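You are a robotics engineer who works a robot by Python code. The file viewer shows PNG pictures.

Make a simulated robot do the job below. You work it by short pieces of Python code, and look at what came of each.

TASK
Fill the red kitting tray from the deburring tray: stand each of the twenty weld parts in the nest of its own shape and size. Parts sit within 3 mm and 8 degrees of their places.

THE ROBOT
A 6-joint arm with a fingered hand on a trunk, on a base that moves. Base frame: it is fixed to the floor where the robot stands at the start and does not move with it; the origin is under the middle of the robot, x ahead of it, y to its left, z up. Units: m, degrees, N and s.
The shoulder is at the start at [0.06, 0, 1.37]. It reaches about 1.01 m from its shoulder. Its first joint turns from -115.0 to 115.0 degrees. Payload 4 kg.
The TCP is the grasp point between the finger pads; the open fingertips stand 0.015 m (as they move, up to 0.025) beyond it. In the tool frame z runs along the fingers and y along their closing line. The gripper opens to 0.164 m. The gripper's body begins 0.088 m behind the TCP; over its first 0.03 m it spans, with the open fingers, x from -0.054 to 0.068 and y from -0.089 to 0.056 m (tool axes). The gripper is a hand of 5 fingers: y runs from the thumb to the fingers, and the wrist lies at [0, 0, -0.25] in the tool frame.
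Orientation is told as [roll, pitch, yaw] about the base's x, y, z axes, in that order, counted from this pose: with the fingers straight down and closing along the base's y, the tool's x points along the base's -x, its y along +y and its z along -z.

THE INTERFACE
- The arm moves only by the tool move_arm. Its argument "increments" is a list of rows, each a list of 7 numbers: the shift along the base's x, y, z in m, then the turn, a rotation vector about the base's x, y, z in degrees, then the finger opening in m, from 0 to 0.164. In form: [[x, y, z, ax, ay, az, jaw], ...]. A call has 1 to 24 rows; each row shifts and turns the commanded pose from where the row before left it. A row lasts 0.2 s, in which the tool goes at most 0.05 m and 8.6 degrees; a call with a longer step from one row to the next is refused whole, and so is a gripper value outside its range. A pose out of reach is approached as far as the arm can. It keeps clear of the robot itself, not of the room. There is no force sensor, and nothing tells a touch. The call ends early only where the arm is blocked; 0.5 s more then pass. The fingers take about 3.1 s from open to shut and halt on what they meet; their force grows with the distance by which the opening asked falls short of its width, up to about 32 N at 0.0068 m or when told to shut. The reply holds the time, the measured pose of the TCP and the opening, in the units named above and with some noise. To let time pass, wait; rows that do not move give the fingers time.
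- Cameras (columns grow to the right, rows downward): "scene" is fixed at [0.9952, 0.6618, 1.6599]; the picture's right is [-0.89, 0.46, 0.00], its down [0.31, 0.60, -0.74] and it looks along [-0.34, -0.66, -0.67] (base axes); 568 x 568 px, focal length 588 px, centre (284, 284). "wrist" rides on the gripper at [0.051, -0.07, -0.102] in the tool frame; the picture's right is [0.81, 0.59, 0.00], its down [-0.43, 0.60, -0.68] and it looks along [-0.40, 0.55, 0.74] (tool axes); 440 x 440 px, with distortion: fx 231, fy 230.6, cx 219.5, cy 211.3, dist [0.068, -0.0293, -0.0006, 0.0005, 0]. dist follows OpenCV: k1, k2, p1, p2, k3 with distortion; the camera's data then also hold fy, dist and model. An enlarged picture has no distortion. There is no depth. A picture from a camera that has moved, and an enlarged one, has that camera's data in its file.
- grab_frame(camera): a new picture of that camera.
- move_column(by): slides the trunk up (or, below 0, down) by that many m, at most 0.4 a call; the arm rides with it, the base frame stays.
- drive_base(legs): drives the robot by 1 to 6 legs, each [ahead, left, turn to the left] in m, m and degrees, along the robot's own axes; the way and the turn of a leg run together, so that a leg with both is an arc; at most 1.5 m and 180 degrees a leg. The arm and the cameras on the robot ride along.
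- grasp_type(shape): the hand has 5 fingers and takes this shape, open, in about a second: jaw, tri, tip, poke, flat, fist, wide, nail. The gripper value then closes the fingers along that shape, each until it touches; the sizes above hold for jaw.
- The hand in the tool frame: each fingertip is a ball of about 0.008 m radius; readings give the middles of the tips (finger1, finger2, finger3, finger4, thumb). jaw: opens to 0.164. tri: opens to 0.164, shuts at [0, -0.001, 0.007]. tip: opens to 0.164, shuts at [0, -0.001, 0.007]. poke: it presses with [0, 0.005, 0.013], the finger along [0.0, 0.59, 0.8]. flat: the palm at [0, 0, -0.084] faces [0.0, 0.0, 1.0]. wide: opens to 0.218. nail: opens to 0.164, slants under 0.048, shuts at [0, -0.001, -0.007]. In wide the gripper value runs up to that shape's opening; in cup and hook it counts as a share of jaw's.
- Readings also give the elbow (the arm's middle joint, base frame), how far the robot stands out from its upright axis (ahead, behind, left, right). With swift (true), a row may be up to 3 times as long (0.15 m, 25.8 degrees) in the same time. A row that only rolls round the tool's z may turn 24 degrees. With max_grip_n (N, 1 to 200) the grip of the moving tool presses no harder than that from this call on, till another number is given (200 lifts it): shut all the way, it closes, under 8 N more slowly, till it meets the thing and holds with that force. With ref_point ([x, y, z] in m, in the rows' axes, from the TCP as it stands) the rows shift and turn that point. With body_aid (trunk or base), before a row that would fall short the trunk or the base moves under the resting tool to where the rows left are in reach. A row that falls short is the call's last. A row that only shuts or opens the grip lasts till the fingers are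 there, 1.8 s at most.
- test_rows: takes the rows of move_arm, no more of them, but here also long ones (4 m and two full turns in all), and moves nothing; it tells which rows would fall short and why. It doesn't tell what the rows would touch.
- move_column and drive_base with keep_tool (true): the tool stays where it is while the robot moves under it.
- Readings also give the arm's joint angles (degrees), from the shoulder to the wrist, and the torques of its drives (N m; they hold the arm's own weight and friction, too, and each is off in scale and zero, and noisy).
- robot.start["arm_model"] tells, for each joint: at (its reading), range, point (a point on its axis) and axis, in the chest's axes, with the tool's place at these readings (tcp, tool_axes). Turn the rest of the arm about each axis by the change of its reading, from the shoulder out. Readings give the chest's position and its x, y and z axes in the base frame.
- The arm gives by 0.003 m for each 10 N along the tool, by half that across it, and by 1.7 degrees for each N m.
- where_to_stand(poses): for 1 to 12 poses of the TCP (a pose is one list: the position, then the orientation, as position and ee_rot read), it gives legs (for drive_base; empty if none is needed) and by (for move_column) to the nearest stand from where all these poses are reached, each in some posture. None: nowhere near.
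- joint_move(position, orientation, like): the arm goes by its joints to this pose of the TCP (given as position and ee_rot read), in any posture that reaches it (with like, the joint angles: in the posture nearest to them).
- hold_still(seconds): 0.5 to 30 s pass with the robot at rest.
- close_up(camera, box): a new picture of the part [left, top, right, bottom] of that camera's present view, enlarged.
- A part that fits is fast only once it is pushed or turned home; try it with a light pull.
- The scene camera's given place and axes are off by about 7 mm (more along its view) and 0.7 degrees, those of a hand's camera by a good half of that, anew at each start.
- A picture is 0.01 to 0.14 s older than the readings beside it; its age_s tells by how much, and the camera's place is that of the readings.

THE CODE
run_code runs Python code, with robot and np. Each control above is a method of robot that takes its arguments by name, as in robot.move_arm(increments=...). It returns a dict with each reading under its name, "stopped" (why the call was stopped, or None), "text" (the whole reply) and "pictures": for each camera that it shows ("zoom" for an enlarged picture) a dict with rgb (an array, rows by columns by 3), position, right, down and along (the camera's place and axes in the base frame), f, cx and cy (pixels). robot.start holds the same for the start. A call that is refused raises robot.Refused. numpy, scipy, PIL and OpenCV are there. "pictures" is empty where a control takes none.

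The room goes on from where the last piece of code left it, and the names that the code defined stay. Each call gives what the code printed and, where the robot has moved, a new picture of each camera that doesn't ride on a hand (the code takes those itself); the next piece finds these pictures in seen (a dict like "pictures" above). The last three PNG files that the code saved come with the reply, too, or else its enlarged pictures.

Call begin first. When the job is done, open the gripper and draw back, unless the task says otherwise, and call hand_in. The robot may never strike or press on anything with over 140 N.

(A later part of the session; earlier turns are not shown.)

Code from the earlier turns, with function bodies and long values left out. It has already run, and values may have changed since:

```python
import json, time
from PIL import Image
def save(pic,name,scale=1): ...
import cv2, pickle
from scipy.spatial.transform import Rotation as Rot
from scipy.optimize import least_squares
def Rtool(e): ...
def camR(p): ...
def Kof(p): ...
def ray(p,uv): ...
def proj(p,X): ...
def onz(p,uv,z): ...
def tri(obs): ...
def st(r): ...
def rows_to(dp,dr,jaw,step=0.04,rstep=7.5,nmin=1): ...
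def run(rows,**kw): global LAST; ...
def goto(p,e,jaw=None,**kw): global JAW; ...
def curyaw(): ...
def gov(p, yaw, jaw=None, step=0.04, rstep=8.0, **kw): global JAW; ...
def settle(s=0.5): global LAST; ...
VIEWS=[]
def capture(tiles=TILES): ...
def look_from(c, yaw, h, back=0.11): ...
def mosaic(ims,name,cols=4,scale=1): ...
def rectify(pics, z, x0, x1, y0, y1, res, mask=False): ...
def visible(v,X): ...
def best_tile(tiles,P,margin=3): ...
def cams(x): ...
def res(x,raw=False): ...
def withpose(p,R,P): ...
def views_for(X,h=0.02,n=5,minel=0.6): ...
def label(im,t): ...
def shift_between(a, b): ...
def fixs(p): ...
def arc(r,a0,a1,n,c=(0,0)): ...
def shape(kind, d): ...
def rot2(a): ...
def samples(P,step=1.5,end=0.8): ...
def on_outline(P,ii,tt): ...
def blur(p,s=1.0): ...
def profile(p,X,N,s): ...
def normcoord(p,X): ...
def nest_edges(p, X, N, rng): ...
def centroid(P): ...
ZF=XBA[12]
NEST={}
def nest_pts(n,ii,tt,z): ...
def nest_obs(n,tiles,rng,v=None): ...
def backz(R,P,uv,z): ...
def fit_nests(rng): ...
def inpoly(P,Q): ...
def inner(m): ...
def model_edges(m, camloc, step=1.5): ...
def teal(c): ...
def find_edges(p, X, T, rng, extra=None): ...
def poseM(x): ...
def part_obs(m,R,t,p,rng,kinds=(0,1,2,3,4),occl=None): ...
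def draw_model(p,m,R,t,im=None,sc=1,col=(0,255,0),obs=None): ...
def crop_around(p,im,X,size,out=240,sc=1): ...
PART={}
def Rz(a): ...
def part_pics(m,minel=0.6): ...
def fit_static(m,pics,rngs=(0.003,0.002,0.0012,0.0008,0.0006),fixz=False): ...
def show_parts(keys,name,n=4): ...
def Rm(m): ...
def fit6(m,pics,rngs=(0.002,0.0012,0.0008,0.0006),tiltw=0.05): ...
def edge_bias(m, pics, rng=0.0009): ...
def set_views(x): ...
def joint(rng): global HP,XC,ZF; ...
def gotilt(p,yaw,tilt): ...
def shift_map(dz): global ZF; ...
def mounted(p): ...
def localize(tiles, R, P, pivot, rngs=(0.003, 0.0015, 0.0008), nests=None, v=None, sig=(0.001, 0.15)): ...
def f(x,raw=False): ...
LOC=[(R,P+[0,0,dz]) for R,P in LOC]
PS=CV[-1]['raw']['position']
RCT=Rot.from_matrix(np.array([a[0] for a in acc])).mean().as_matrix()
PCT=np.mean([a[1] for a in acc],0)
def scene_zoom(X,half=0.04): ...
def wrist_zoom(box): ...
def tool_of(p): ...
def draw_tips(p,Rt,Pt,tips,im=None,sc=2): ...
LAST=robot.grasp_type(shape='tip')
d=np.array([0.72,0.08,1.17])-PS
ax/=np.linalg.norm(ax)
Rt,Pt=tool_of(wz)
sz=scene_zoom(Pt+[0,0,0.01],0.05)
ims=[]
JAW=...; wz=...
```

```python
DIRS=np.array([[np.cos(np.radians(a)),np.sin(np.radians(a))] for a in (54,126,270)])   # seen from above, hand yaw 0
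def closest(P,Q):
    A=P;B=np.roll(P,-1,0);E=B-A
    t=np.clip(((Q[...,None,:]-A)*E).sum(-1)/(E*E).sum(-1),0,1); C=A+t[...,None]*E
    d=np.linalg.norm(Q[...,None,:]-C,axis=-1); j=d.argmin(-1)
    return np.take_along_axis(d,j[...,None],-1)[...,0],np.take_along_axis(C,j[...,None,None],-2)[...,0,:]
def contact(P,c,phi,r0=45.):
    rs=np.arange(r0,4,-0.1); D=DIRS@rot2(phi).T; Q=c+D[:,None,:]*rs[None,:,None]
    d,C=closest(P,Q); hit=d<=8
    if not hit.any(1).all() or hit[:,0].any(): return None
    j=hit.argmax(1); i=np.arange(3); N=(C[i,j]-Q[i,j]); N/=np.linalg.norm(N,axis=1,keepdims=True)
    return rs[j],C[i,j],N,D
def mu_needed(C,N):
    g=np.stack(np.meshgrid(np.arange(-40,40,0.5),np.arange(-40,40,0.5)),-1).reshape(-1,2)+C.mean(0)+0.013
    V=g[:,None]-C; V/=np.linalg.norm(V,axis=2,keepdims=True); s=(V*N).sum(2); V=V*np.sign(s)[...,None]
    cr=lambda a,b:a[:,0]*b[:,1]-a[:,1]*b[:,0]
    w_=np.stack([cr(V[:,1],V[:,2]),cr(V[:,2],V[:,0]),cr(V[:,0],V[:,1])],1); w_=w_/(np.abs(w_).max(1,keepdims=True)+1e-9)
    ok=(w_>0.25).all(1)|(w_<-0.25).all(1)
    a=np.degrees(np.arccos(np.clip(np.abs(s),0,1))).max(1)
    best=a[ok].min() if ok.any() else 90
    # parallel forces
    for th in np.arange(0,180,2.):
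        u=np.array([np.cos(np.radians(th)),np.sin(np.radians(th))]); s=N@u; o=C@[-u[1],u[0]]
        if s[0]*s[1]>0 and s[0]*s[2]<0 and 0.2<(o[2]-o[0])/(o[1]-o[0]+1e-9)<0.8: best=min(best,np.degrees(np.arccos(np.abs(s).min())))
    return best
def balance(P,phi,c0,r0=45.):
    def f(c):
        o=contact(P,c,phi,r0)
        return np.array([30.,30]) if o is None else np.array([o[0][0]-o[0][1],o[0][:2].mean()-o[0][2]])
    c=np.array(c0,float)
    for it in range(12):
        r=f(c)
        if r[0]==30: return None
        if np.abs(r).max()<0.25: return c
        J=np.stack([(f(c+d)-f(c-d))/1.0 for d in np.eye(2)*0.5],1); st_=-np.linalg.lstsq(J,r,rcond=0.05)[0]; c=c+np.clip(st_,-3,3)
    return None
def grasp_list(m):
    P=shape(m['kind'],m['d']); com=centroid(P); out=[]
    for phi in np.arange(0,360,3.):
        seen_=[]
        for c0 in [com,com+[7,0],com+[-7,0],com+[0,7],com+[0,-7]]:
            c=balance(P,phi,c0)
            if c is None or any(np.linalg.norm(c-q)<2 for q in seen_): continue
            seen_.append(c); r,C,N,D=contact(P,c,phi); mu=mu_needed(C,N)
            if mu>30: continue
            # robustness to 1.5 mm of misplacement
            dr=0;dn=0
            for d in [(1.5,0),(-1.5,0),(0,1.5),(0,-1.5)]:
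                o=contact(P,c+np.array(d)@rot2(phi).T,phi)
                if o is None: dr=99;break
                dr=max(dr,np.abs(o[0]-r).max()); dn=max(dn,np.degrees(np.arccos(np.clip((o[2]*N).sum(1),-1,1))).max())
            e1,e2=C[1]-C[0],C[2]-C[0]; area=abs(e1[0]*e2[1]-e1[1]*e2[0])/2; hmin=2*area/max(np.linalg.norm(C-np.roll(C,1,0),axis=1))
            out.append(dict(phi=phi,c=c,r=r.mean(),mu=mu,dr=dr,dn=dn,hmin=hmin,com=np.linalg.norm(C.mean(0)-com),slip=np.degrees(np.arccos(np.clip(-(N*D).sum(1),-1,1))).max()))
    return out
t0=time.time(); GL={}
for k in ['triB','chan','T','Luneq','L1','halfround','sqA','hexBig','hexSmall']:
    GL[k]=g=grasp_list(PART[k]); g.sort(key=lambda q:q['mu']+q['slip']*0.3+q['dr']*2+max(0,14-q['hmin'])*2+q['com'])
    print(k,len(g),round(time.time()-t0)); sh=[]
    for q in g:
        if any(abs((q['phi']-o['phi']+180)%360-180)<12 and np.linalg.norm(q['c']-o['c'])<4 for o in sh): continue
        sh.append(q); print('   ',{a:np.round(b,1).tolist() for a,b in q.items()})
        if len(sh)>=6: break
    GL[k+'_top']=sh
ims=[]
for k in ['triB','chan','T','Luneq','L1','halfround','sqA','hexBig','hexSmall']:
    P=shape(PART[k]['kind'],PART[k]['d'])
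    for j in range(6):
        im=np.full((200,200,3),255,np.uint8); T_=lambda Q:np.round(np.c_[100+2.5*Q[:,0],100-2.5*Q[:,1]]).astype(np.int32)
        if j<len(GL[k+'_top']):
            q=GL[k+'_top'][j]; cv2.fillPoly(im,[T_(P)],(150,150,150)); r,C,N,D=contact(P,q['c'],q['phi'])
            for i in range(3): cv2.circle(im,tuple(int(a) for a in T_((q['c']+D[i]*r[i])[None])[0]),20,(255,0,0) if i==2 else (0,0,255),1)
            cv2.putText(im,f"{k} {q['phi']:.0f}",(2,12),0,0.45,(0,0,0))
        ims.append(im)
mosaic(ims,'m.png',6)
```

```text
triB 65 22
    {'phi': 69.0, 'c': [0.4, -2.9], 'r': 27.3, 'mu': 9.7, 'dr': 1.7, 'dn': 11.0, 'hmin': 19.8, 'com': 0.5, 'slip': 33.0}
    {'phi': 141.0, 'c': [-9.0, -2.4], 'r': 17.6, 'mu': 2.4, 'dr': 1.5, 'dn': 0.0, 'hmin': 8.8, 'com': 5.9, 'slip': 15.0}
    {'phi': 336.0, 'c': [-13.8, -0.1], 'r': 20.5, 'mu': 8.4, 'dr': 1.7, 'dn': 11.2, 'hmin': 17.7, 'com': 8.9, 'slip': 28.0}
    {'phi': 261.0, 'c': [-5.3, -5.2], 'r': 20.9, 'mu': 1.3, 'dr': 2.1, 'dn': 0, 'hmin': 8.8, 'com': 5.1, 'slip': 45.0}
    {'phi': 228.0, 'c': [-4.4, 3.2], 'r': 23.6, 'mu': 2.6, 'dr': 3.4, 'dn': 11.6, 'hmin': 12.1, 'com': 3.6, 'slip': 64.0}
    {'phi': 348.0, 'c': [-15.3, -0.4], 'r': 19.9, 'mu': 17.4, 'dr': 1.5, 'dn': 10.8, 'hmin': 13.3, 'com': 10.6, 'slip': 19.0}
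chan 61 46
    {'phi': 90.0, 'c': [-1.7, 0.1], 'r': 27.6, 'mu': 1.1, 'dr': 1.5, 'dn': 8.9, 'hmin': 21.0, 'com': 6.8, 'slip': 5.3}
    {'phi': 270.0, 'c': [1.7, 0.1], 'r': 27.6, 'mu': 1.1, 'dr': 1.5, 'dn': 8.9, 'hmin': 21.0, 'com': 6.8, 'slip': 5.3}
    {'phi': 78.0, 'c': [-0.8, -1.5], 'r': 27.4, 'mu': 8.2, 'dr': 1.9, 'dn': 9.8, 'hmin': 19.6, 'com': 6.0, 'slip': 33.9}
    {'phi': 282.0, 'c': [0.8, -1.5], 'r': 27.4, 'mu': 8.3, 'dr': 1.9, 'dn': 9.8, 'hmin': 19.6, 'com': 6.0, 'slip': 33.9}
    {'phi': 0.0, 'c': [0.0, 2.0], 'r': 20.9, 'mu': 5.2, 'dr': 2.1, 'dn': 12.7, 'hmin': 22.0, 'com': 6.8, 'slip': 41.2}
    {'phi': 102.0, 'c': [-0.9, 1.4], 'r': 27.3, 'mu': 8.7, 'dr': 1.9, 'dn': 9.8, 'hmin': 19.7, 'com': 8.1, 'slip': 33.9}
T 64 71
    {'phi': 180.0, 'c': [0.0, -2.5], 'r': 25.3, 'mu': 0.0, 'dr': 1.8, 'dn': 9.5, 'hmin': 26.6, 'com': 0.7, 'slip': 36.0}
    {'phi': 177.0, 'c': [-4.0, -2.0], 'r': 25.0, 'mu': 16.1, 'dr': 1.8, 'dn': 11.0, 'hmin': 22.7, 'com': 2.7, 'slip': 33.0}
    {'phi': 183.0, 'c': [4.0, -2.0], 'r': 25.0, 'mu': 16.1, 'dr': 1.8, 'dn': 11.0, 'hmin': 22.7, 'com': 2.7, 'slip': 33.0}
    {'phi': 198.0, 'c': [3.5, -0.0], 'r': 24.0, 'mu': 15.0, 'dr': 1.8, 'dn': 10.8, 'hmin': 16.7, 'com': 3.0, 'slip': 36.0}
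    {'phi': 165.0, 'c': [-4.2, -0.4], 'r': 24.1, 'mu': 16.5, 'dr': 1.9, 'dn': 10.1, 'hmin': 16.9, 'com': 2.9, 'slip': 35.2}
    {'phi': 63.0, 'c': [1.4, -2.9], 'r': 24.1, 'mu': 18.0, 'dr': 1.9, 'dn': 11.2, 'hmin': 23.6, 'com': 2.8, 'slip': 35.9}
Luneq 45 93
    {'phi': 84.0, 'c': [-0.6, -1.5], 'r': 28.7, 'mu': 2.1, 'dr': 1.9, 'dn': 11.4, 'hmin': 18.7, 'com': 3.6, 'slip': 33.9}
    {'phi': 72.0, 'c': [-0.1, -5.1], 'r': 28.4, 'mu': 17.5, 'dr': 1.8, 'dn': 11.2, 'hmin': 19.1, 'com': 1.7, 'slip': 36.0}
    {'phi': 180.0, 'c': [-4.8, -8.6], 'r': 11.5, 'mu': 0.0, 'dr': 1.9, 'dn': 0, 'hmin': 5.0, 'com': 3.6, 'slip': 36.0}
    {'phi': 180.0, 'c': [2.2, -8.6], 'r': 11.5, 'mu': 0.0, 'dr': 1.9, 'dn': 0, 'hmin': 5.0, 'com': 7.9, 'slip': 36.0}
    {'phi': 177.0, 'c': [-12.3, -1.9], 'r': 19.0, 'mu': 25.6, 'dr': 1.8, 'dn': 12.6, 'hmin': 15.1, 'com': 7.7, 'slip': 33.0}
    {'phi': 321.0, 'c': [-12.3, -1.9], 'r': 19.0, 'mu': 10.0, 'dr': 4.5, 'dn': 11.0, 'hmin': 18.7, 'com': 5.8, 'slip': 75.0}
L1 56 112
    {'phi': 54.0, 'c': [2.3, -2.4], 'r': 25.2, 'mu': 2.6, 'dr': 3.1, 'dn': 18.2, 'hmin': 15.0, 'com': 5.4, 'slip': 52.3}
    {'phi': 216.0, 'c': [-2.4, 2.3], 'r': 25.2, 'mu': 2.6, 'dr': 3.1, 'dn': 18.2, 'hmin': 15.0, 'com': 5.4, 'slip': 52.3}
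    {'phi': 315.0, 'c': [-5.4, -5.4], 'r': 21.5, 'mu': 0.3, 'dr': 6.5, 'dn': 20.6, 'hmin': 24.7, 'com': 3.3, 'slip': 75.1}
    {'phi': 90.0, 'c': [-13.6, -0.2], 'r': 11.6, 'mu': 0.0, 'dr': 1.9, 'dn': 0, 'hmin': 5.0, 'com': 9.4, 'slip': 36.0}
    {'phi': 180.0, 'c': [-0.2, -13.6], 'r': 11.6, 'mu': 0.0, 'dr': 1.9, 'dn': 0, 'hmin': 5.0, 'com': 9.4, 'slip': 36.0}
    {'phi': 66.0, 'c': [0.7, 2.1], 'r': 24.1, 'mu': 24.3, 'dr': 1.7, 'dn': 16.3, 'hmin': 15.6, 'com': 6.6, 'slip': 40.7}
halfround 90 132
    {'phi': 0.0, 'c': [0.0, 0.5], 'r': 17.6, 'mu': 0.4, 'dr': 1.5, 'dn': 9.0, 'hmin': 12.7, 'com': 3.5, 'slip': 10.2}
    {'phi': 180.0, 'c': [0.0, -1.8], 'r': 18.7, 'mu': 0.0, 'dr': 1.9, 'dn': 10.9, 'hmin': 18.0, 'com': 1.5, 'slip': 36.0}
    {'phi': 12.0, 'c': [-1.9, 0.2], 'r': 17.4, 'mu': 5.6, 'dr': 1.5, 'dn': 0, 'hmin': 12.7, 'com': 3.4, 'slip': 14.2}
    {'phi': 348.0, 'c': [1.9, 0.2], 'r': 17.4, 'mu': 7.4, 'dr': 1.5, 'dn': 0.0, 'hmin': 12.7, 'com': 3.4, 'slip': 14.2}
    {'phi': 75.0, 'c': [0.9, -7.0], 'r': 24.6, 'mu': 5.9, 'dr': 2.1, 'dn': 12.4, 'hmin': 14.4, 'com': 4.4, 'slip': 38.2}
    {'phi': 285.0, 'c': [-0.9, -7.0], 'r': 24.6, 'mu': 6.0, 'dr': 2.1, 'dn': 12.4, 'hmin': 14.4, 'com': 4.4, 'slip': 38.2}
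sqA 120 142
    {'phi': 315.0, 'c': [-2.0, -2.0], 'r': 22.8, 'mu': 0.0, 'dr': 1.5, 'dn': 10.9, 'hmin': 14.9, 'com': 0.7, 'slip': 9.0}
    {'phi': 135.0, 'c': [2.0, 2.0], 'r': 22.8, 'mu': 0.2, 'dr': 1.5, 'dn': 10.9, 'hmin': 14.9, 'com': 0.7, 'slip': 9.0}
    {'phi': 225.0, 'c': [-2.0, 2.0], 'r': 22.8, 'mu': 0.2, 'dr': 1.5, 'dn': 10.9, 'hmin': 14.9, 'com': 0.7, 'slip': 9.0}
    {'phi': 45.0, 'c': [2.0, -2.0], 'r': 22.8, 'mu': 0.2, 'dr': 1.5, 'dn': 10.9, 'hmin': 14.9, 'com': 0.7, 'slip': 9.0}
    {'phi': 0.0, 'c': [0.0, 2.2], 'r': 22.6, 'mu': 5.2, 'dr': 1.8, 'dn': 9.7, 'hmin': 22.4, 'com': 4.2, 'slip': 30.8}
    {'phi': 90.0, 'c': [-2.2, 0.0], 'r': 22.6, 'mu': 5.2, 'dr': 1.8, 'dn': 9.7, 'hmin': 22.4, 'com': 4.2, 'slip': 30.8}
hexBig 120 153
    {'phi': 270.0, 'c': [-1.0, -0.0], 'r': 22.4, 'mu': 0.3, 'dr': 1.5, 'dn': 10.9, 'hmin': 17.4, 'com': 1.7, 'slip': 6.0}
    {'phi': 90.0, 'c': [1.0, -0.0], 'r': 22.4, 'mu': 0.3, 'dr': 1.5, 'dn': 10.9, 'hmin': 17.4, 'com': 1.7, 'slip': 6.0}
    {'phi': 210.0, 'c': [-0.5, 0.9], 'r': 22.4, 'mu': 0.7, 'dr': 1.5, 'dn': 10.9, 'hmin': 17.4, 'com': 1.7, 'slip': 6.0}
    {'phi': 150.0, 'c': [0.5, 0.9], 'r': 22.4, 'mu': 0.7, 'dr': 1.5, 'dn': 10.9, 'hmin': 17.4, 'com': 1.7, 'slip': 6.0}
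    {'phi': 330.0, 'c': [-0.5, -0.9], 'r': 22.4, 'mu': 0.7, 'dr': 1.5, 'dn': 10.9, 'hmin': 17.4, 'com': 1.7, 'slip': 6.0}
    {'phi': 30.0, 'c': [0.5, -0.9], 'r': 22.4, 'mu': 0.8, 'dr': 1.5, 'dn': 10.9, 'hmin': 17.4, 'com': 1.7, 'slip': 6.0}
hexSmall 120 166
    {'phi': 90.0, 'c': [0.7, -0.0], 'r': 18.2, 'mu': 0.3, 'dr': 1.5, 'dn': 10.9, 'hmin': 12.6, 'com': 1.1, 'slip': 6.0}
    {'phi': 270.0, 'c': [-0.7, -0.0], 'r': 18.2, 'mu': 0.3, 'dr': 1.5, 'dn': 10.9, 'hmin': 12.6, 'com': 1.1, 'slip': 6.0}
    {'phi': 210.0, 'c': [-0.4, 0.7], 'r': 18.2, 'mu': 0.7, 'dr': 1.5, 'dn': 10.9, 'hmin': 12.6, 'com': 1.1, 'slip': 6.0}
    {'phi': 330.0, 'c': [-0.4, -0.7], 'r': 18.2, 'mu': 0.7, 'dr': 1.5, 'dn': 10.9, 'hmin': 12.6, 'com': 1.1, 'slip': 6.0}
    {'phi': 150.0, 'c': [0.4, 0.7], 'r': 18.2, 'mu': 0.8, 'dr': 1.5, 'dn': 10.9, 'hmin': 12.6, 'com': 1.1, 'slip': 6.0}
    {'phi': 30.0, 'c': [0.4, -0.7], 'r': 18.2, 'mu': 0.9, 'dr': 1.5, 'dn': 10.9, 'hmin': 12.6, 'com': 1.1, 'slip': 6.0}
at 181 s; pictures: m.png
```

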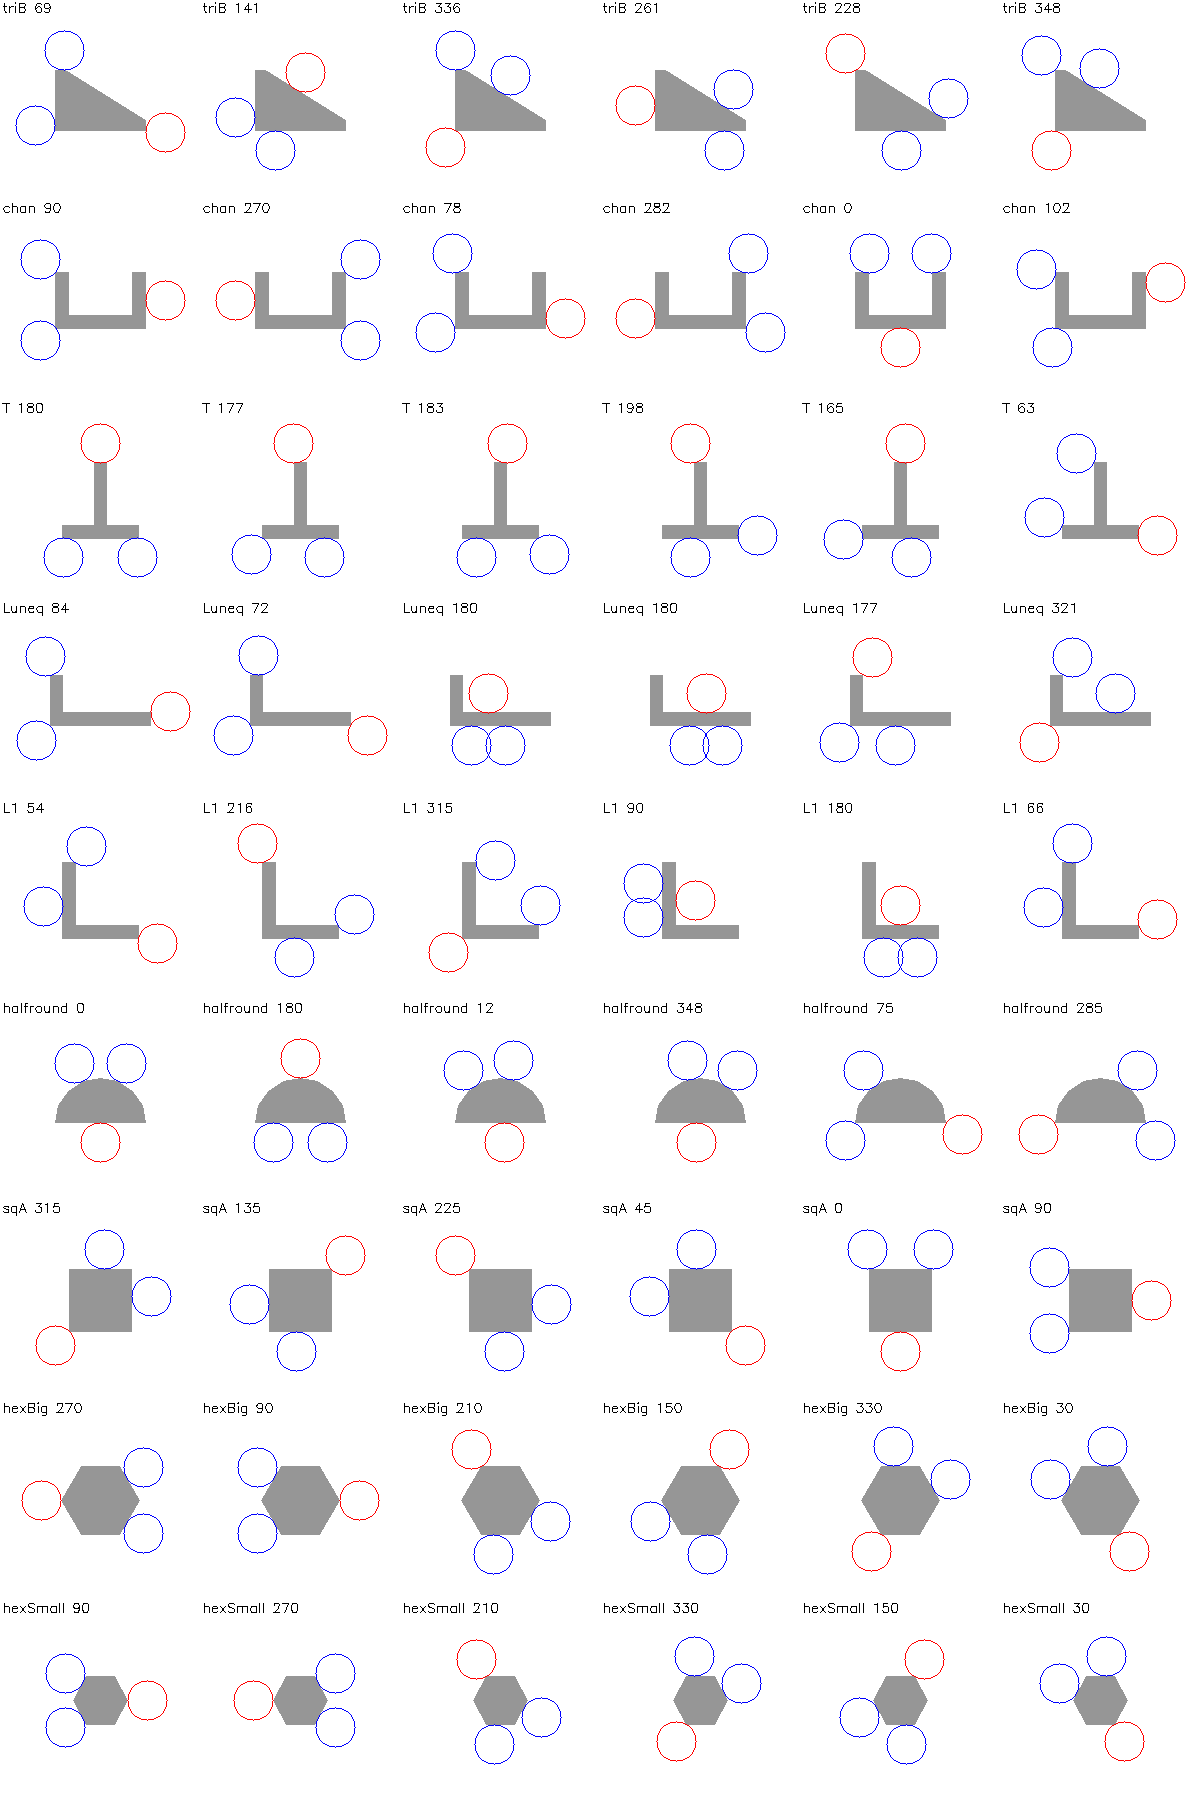

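```python
STATIC=set(PART)      # parts whose place in the map is known
def finger_caps(Rt,Pt,tips):
    caps=[]
    for i,q in enumerate(tips):
        q=np.array(q); r=np.hypot(q[0],q[1]); az=np.radians([-18,54,126,198,270][i]); u=np.array([np.cos(az),np.sin(az),0]); z=np.array([0,0,1.])
        if i in(0,3): ch=[q,u*0.045-z*0.095]
        else: ch=[q+u*0.0015,q+u*0.010-z*0.014,u*(0.036+0.55*r)-z*0.040,u*0.043-z*0.095]
        for a,b in zip(ch[:-1],ch[1:]): caps.append((Pt+Rt@a,Pt+Rt@b,0.0108 if a is ch[0] else 0.0125))
    caps.append((Pt+Rt@np.array([0,0,-0.135]),Pt+Rt@np.array([0,0,-0.136]),0.056))
    return caps
def make_occl(caps):
    C=np.concatenate([np.linspace(a,b,max(2,int(np.linalg.norm(b-a)/0.003))) for a,b,r in caps]); Rr=np.concatenate([np.full(max(2,int(np.linalg.norm(b-a)/0.003)),r) for a,b,r in caps])
    def oc(p,X):
        D=p['position']-X; L=np.linalg.norm(D,axis=1); D=D/L[:,None]; V=C[None]-X[:,None]
        t=np.clip((V*D[:,None]).sum(2),0,L[:,None]); d=np.linalg.norm(V-t[...,None]*D[:,None],axis=2)
        return ((d<Rr)&(np.linalg.norm(C-p['position'],axis=1)>Rr+0.005)).any(1)
    return oc
def parts_occl(keys):
    ms=[PART[k] for k in keys]
    def oc(p,X):
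        out=np.zeros(len(X),bool); D=p['position']-X
        for m in ms:
            P=shape(m['kind'],m['d']); P=P*(1+1.5/np.abs(P).max(0))
            if m['kind'] in('L','T','U'): P=shape('rect',m['d'][:2]+3)
            zs=m['t'][2]-np.arange(-0.001,0.024,0.002); t=(zs[None]-X[:,2:])/D[:,2:]
            Q=((X[:,None,:2]+t[...,None]*D[:,None,:2])-m['t'][:2])@rot2(m['a'])*1000
            out|=(inpoly(P,Q)&(t>0)).any(1)
        return out
    return oc
WT=[[150,135,290,275],[70,10,230,170],[210,10,370,170]]
def prior_pose(p):
    Rt,Pt=tool_of(p); Rr=Rtool(LAST['ee_rot'])
    Rt=Rot.from_matrix(np.array([Rt,Rt,Rr])).mean().as_matrix()
    return Rt,0.6*Pt+0.4*np.array(LAST['position'])
def cam_of(Rt,Pt): return Rt@RCT,Pt+Rt@PCT
def observe(boxes=WT,held=None,use=None,rngs=(0.0025,0.0012,0.0007),do_settle=True):
    # tool pose from the readings, refined on nests and standing parts
    if do_settle: settle()
    tiles=[wrist_zoom(b) for b in boxes]; Rt0,Pt0=prior_pose(tiles[0]); x=np.zeros(6)
    def pose(x): return Rot.from_rotvec(x[3:],degrees=True).as_matrix()@Rt0,Pt0+x[:3]/1000
    near=[k for k in (use if use is not None else STATIC) if np.linalg.norm(PART[k]['t']-Pt0)<0.16 and k!=held]
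    nn=[k for k,n in NEST.items() if np.linalg.norm(n['xy']-Pt0[:2])<0.16 and not n.get('full')]
    info=(0,0,0)
    for rng in rngs:
        Rt,Pt=pose(x); Rn,Pn=cam_of(Rt,Pt); ts=[withpose(t,Rn,Pn) for t in tiles]; caps=finger_caps(Rt,Pt,LAST['fingertips'])
        if held: caps.append((Pt+Rt@[0,0,0.002],Pt+Rt@[0,0,0.024],np.linalg.norm(shape(PART[held]['kind'],PART[held]['d']),axis=1).max()/1000+0.004))
        oc=make_occl(caps[:]); Xs=[];Ns=[];Us=[];Ws=[];n1=0
        for k in near:
            m=PART[k]; box=np.array([m['t']+[a*.012,b*.012,0] for a in(-1,1) for b in(-1,1)]); t=best_tile(ts,box,-40)
            if t is None: continue
            o=part_obs(m,Rm(m),m['t'],t,rng,(0,1,3),oc)
            if len(o['X'])<6: continue
            Xs.append(o['X']@Rm(m).T/1000+m['t']);Ns.append(o['N']);Us.append(normcoord(t,o['Y']));Ws.append(np.full(len(o['X']),0.3)); n1+=len(o['X'])
        po=parts_occl(near)
        for k in nn:
            n=NEST[k]; o=nest_obs(n,ts,rng)
            if o is None: continue
            X,N=nest_pts(n,o[0],o[1],ZF); s=~oc(ts[0],X)&~po(ts[0],X)
            if s.sum()<4: continue
            Nn=np.cross(np.cross([0,0,1],N),X-Pn); Nn/=np.linalg.norm(Nn,axis=1,keepdims=True)
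            Xs.append(X[s]);Ns.append(Nn[s]);Us.append(o[2][s]);Ws.append(np.full(s.sum(),0.7))
        if not Xs: break
        X,N,U,W=map(np.concatenate,(Xs,Ns,Us,Ws)); D=np.c_[U,np.ones(len(U))]; D/=np.linalg.norm(D,axis=1,keepdims=True)
        def ee(x):
            Rn,Pn=cam_of(*pose(x)); d=D@Rn.T; v=X-Pn; return ((v-d*(v*d).sum(1)[:,None])*N).sum(1)*1000
        def f(x):
            e=ee(x)/max(rng*250,0.18); return np.r_[e/np.sqrt(np.sqrt(1+e*e))*W,x[:3]/0.55,x[3:]/0.07]
        x=least_squares(f,x).x; info=(n1,len(X)-n1,round(float(np.median(np.abs(ee(x)))),2))
    Rt,Pt=pose(x); Rn,Pn=cam_of(Rt,Pt)
    return dict(R=Rt,P=Pt,tiles=[withpose(t,Rn,Pn) for t in tiles],x=x,info=info,tips=np.array(LAST['fingertips']),occl=make_occl(finger_caps(Rt,Pt,LAST['fingertips'])))
def Rv(yaw): return Rtool([0,0,yaw])
def rotv(A,B): return Rot.from_matrix(A@B.T).as_rotvec(degrees=True)
def nudge(dp,dr=(0,0,0),step=0.004,**kw): return run(rows_to(dp,dr,JAW,step=step,rstep=3),**kw)
def setjaw(j,**kw):
    global JAW
    JAW=j; return run([[0,0,0,0,0,0,j]],**kw)
def view_tool(o,m=None,R=None,t=None,extra=[],half=0.04,sz=None):
    ims=[]
    if sz is None: sz=scene_zoom(o['P']-[0,0,0.012],half)
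    for p in (o['tiles'][0],sz):
        sc=2 if p is not sz else 880/568
        im=cv2.resize(p['rgb'].astype(np.uint8),(880,880),interpolation=cv2.INTER_CUBIC)
        if m is not None: im=draw_model(p,m,R,t,im,sc)
        for n in extra:
            Q=np.c_[shape(n['kind'],n['d'])@rot2(n['a']).T/1000+n['xy'],np.full(len(shape(n['kind'],n['d'])),ZF)]; uv=(proj(p,Q)+.5)*sc-.5
            cv2.polylines(im,[np.round(uv*16).astype(np.int32)],True,(0,160,255),1,cv2.LINE_AA,4)
        ims.append(draw_tips(p,o['R'],o['P'],o['tips'],im,sc))
    return ims
def outer_clear(xy,yaw,keys):
    # plan-view gap (mm) between the outer fingertips and the given parts
    Q=np.array([[s*r*0.951,-r*0.309] for s in(-1,1) for r in(0.100,0.110,0.120)])@rot2(yaw).T+xy; best=(999,None)
    for k in keys:
        m=PART[k]; P=shape(m['kind'],m['d']); q=(Q-m['t'][:2])@rot2(m['a'])*1000; d=closest(P,q)[0]*np.where(inpoly(P,q),-1,1)
        best=min(best,(round(d.min()-10,1),k))
    return best
m=PART['tubeMed']
for yaw in range(-180,60,20): print(yaw,outer_clear(m['t'][:2],yaw,STATIC-{'tubeMed'}))
```

```text
-180 (np.float64(35.1), 'L2')
-160 (np.float64(16.6), 'hexSmall')
-140 (np.float64(-16.9), 'hexSmall')
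-120 (np.float64(5.6), 'rectSmall')
-100 (np.float64(-3.1), 'rectSmall')
-80 (np.float64(8.7), 'brassB')
-60 (np.float64(-11.9), 'tubeBig')
-40 (np.float64(15.2), 'tubeBig')
-20 (np.float64(-7.5), 'hexBig')
0 (np.float64(-10.0), 'hexSmall')
20 (np.float64(5.7), 'hexSmall')
40 (np.float64(-3.2), 'rectSmall')
at 181 s; pictures: none, as the robot has not moved
```

```python
k='tubeMed'; m=PART[k]; yaw=-170
DEPTH=0.0055
def grasp_tcp(m,c): return m['t']+Rm(m)@np.array([c[0]/1000,c[1]/1000,-DEPTH+0.007])
G=grasp_tcp(m,(0,0))
gov([G[0],G[1],1.07],yaw,0.040); gov(G+[0,0,0.022],yaw)
o=observe(); print(o['x'],o['info'],(G-o['P'])*1000,rotv(Rv(yaw),o['R']),o['tips'])
mosaic(view_tool(o,m,Rm(m),m['t']),'m.png',2)
```

```text
[-0.2944  0.5709 -0.9267  0.0257  0.0007 -0.0076] (94, 0, 0.09) [ -2.3828  -0.7883 -20.1812] [ 0.1539 -0.0316  0.0587] [[ 0.1138 -0.0369 -0.0114]
 [ 0.0161  0.0225  0.0064]
 [-0.0168  0.0222  0.0067]
 [-0.1132 -0.037  -0.0114]
 [ 0.0001 -0.0275  0.0067]]
at 185 s; pictures: scene, m.png
```

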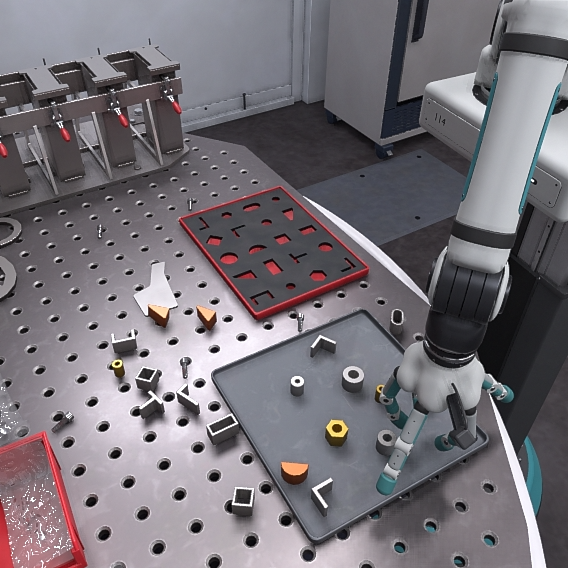

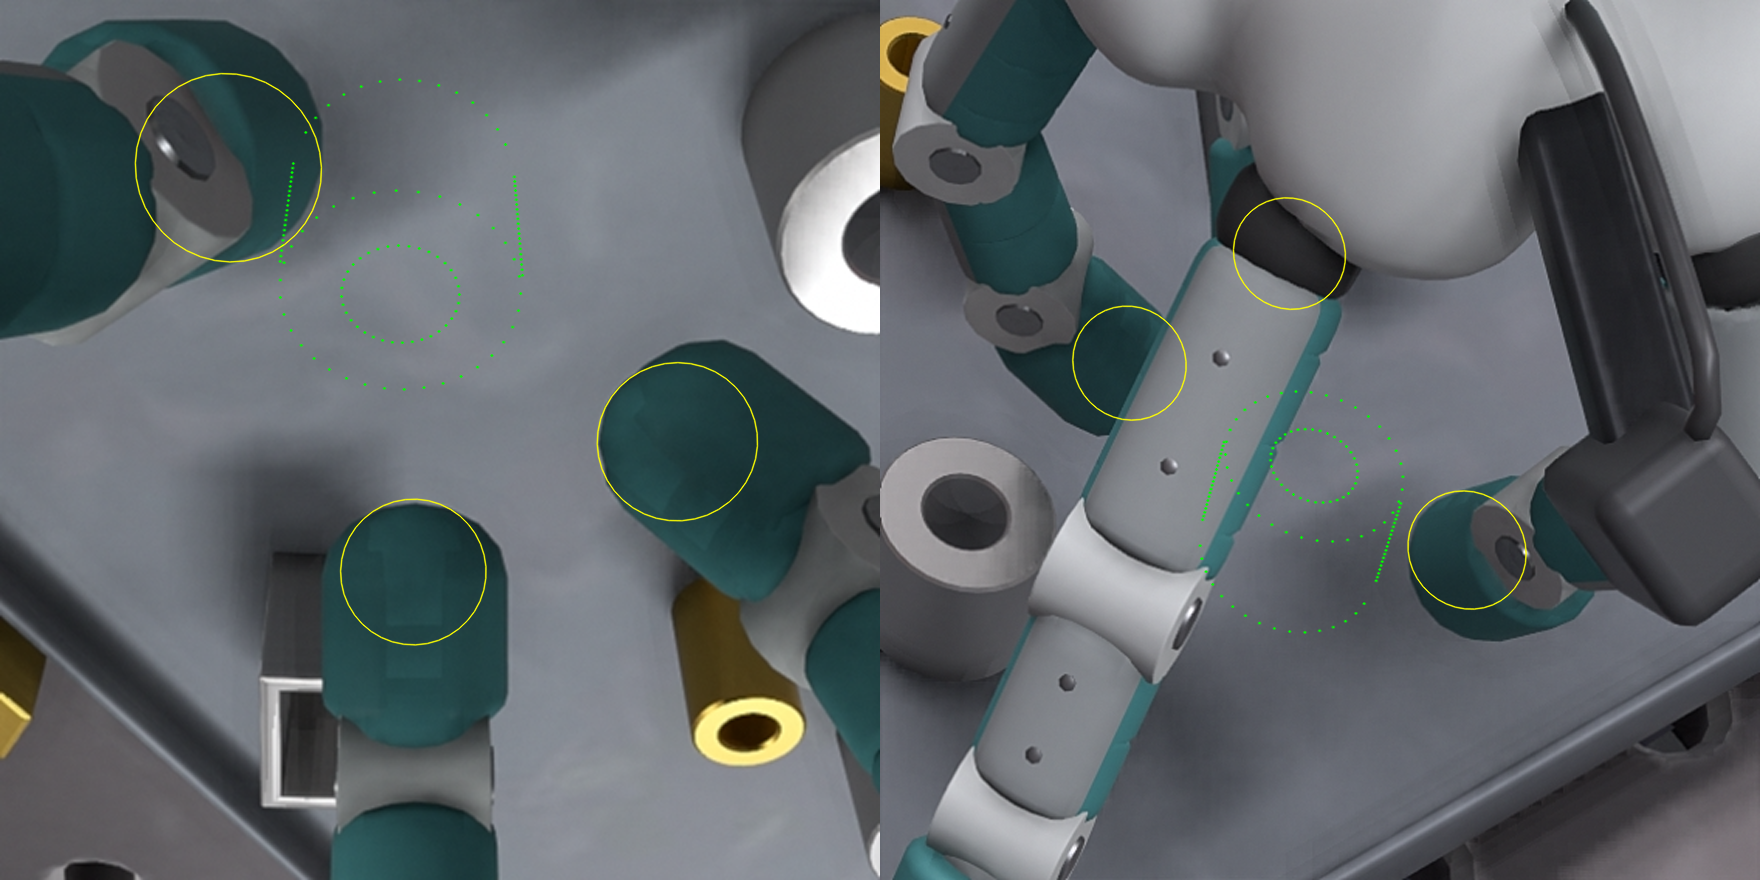

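```python
print(LAST['text'])
nudge([0,0,0.06],step=0.015); gov([0.60,0.05,1.16],-170)
def check_scene(keys,name,cols=7,ret=False):
    ims=[];out={}
    for k in keys:
        m=PART[k]; sz=scene_zoom(m['t']-[0,0,0.01],0.04)
        ims.append(label(crop_around(sz,draw_model(sz,m,Rm(m),m['t']),m['t']-[0,0,.01],0.035),k))
    mosaic(ims,name,cols)
sz=scene_zoom(np.array([0.65,0.32,0.97]),0.04); save(sz,'z.png')
check_scene(list(PART),'m.png')
```

```text
time_s: 185.4
position: [0.612, 0.3445, 0.999]
ee_rot: [0.2, 0.1, -170.0]
width: 0.0383
shape: tip
fingertips: [[0.1138, -0.0369, -0.0114], [0.0161, 0.0225, 0.0064], [-0.0168, 0.0222, 0.0067], [-0.1132, -0.037, -0.0114], [0.0001, -0.0275, 0.0067]]
joint angles: [-40.4, 42.2, 0.0, 114.0, -0.3, 23.9, 120.9]
joint torques: [-0.18, -21.98, -1.61, -6.18, -0.06, 0.02, -0.05]
elbow: [0.4574, 0.2136, 1.6057]
trunk travel left (down, up): [-0.898, 0.092]
robot x, y, heading: [0.2005, 0.0435, 0.1]
stands out: [0.534, 0.332, 0.408, 0.308]
chest position: [0.1996, 0.0428, 1.3707]
chest axes: [[1.0, 0.0035, -0.0012], [-0.0035, 1.0, -0.0021], [0.0012, 0.0021, 1.0]]
at 190 s; pictures: scene, z.png, m.png
```

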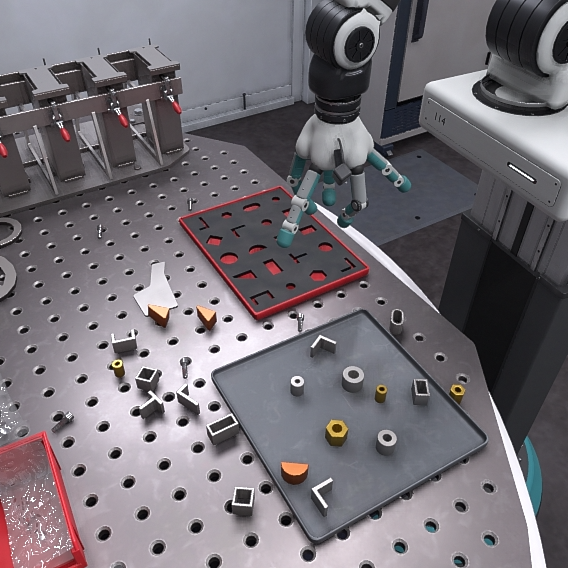

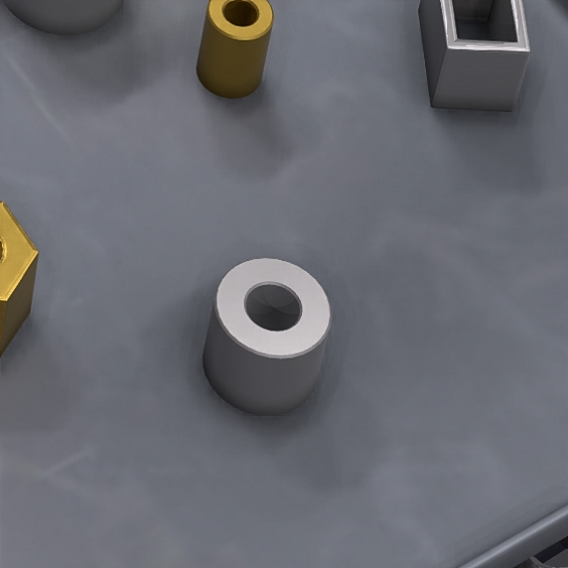

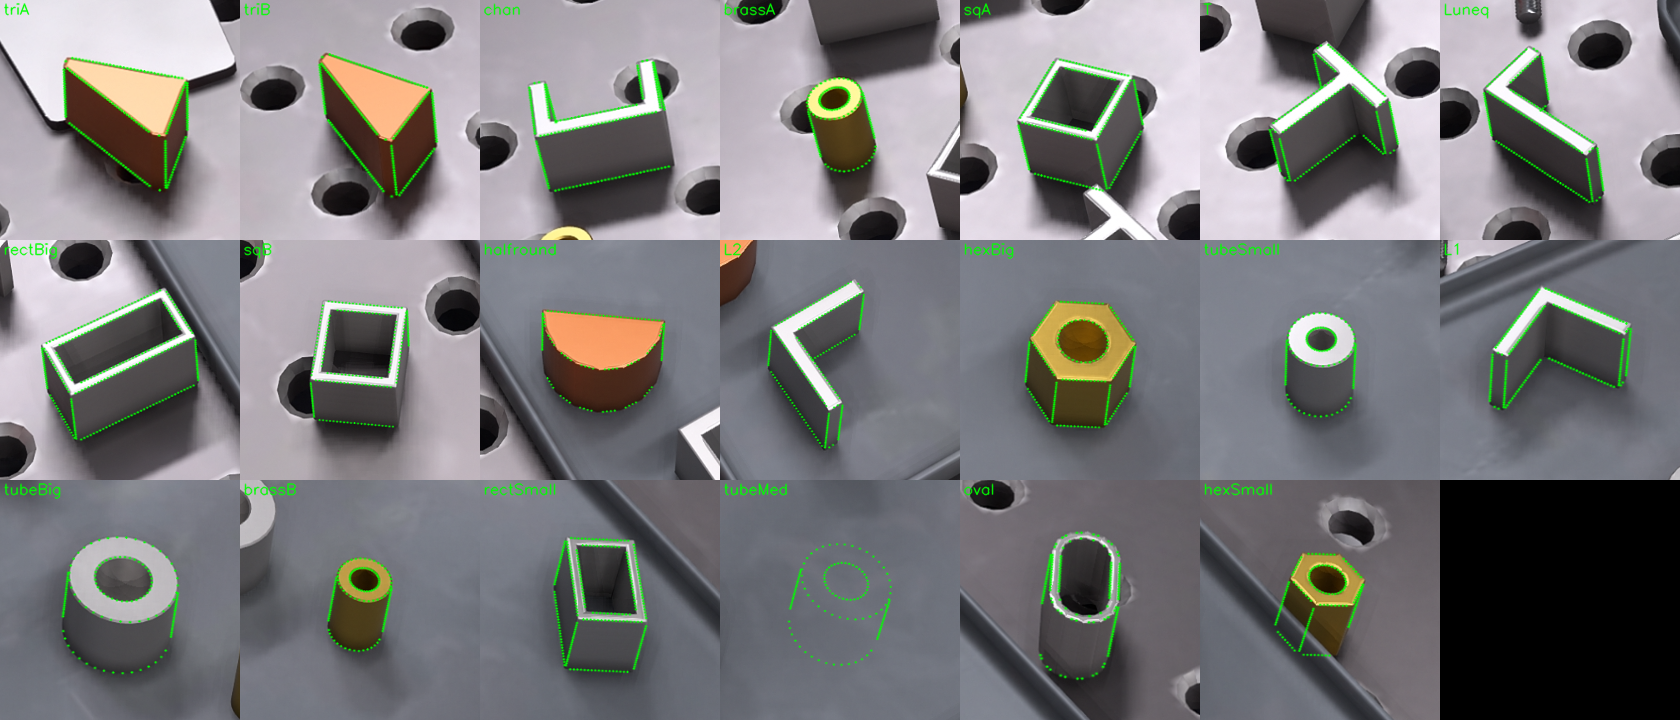

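```python
m=PART['tubeMed']; m['t']=onz(sz,[(273,307)],m['t'][2])[0]; print(fit_static(m,[sz],(0.002,0.001,0.0006),fixz=True),m['t'])
for yaw in range(-200,60,10): print(yaw,outer_clear(m['t'][:2],yaw,STATIC-{'tubeMed'}),end='; ')
```

```text
(np.float64(0.0996475832536636), 99) [0.6597 0.3282 0.9778]
-200 (np.float64(-7.6), 'halfround'); -190 (np.float64(-8.2), 'L2'); -180 (np.float64(-3.5), 'L2'); -170 (np.float64(5.7), 'L2'); -160 (np.float64(8.2), 'hexSmall'); -150 (np.float64(0.6), 'rectSmall'); -140 (np.float64(-14.5), 'rectSmall'); -130 (np.float64(-15.1), 'rectSmall'); -120 (np.float64(2.5), 'rectSmall'); -110 (np.float64(5.1), 'brassB'); -100 (np.float64(0.1), 'brassB'); -90 (np.float64(-6.9), 'tubeBig'); -80 (np.float64(-21.3), 'tubeBig'); -70 (np.float64(-4.8), 'tubeBig'); -60 (np.float64(14.3), 'tubeBig'); -50 (np.float64(13.3), 'tubeSmall'); -40 (np.float64(16.1), 'hexBig'); -30 (np.float64(10.6), 'hexBig'); -20 (np.float64(6.5), 'hexBig'); -10 (np.float64(2.9), 'hexSmall'); 0 (np.float64(-9.8), 'rectSmall'); 10 (np.float64(-18.3), 'rectSmall'); 20 (np.float64(-4.7), 'rectSmall'); 30 (np.float64(-10.9), 'L2'); 40 (np.float64(-1.3), 'L2'); 50 (np.float64(0.7), 'tubeBig');
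at 190 s; pictures: none, as the robot has not moved
```

```python
yaw=-40; G=grasp_tcp(m,(0,0))
gov([G[0],G[1],1.08],yaw,0.040); gov(G+[0,0,0.03],yaw,step=0.015)
o=observe(); print(o['x'],o['info'],(G-o['P'])*1000,rotv(Rv(yaw),o['R']))
mosaic(view_tool(o,m,Rm(m),m['t']),'m.png',2)
```

```text
[ 0.0446 -0.2375 -0.4294  0.006   0.005  -0.0329] (233, 0, 0.11) [ -0.5274  -0.1782 -32.12  ] [-0.2568 -0.0962  0.0016]
at 196 s; pictures: scene, m.png
```

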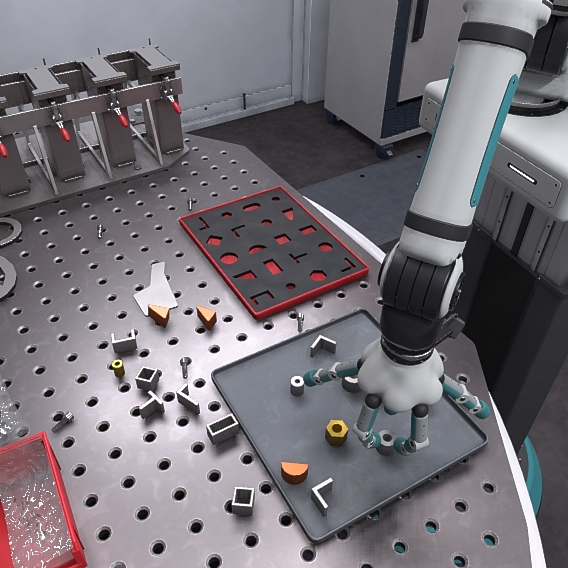

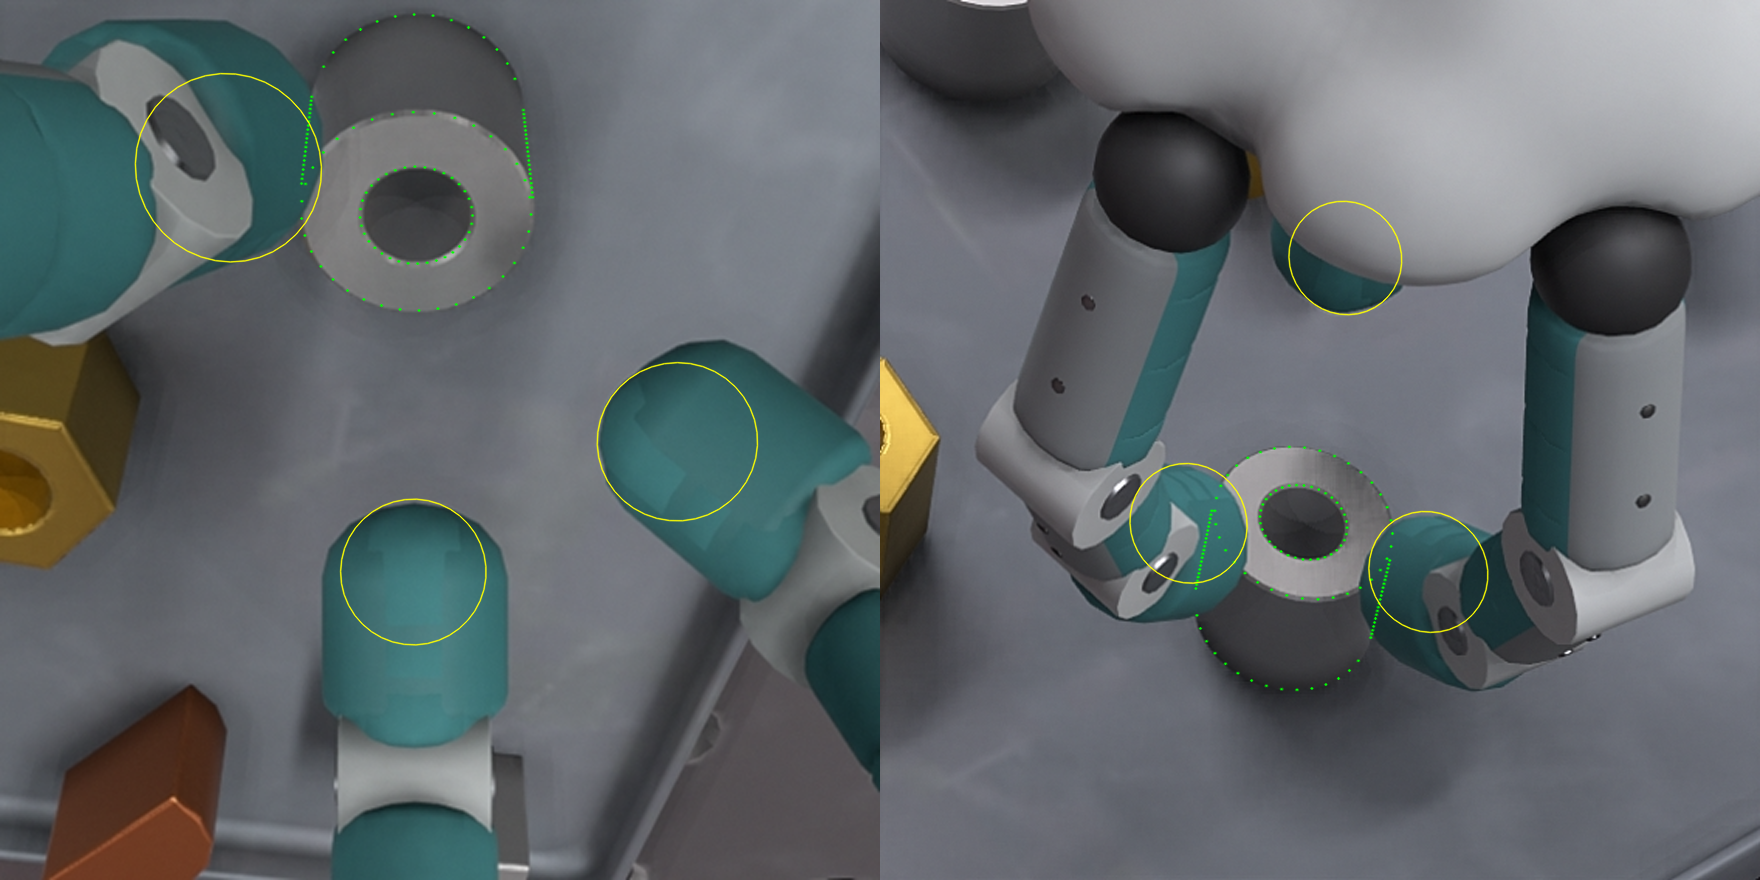

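```python
def servo(G,Rg,tolp=0.5,tolr=0.5,n=4,o=None,verbose=True,**kw):
    for i in range(n+1):
        if o is None: o=observe(**kw)
        dp=G-o['P']; dr=rotv(Rg,o['R'])
        if verbose: print('  servo',np.round(dp*1000,2),np.round(dr,2),o['info'])
        if (np.abs(dp).max()*1000<tolp and np.abs(dr).max()<tolr) or i==n: return o
        nudge(dp,dr*(np.abs(dr)>0.25),step=0.006); o=None
o=servo(G,Rv(yaw),o=o)
a=view_tool(o,m,Rm(m),m['t'])
r=setjaw(0.0,max_grip_n=10); print(r['time_s'],r['width'],r['fingertips']); settle(); print(LAST['width'],LAST['fingertips'])
o2=observe(use=STATIC-{k}); print((o2['P']-o['P'])*1000,rotv(o2['R'],o['R']))
mosaic(a+view_tool(o2,m,Rm(m),m['t']),'m.png',2,0.8)
```

```text
servo [ -0.53  -0.18 -32.12] [-0.26 -0.1   0.  ] (233, 0, 0.11)
  servo [ 1.31 -0.44  1.02] [0.1  0.11 0.41] (95, 0, 0.21)
  servo [0.52 0.2  0.17] [ 0.11  0.04 -0.1 ] (96, 0, 0.18)
  servo [ 0.15  0.22 -0.67] [ 0.14  0.03 -0.13] (98, 0, 0.21)
  servo [ 0.14  0.22 -0.68] [ 0.14  0.04 -0.13] (97, 0, 0.21)
202.8 0.0189 [[0.1063, -0.0339, -0.0053], [0.0103, 0.0146, 0.0076], [-0.0107, 0.0146, 0.0073], [-0.1051, -0.0343, -0.0043], [0.0005, -0.0181, 0.0074]]
0.0183 [[0.0947, -0.0314, 0.0016], [0.0103, 0.0146, 0.0076], [-0.0107, 0.0146, 0.0073], [-0.0949, -0.0307, 0.0022], [0.0005, -0.0181, 0.0074]]
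[ 0.6526 -1.0969 -0.4506] [-0.0038  0.0067 -0.004 ]
at 204 s; pictures: scene, m.png
```

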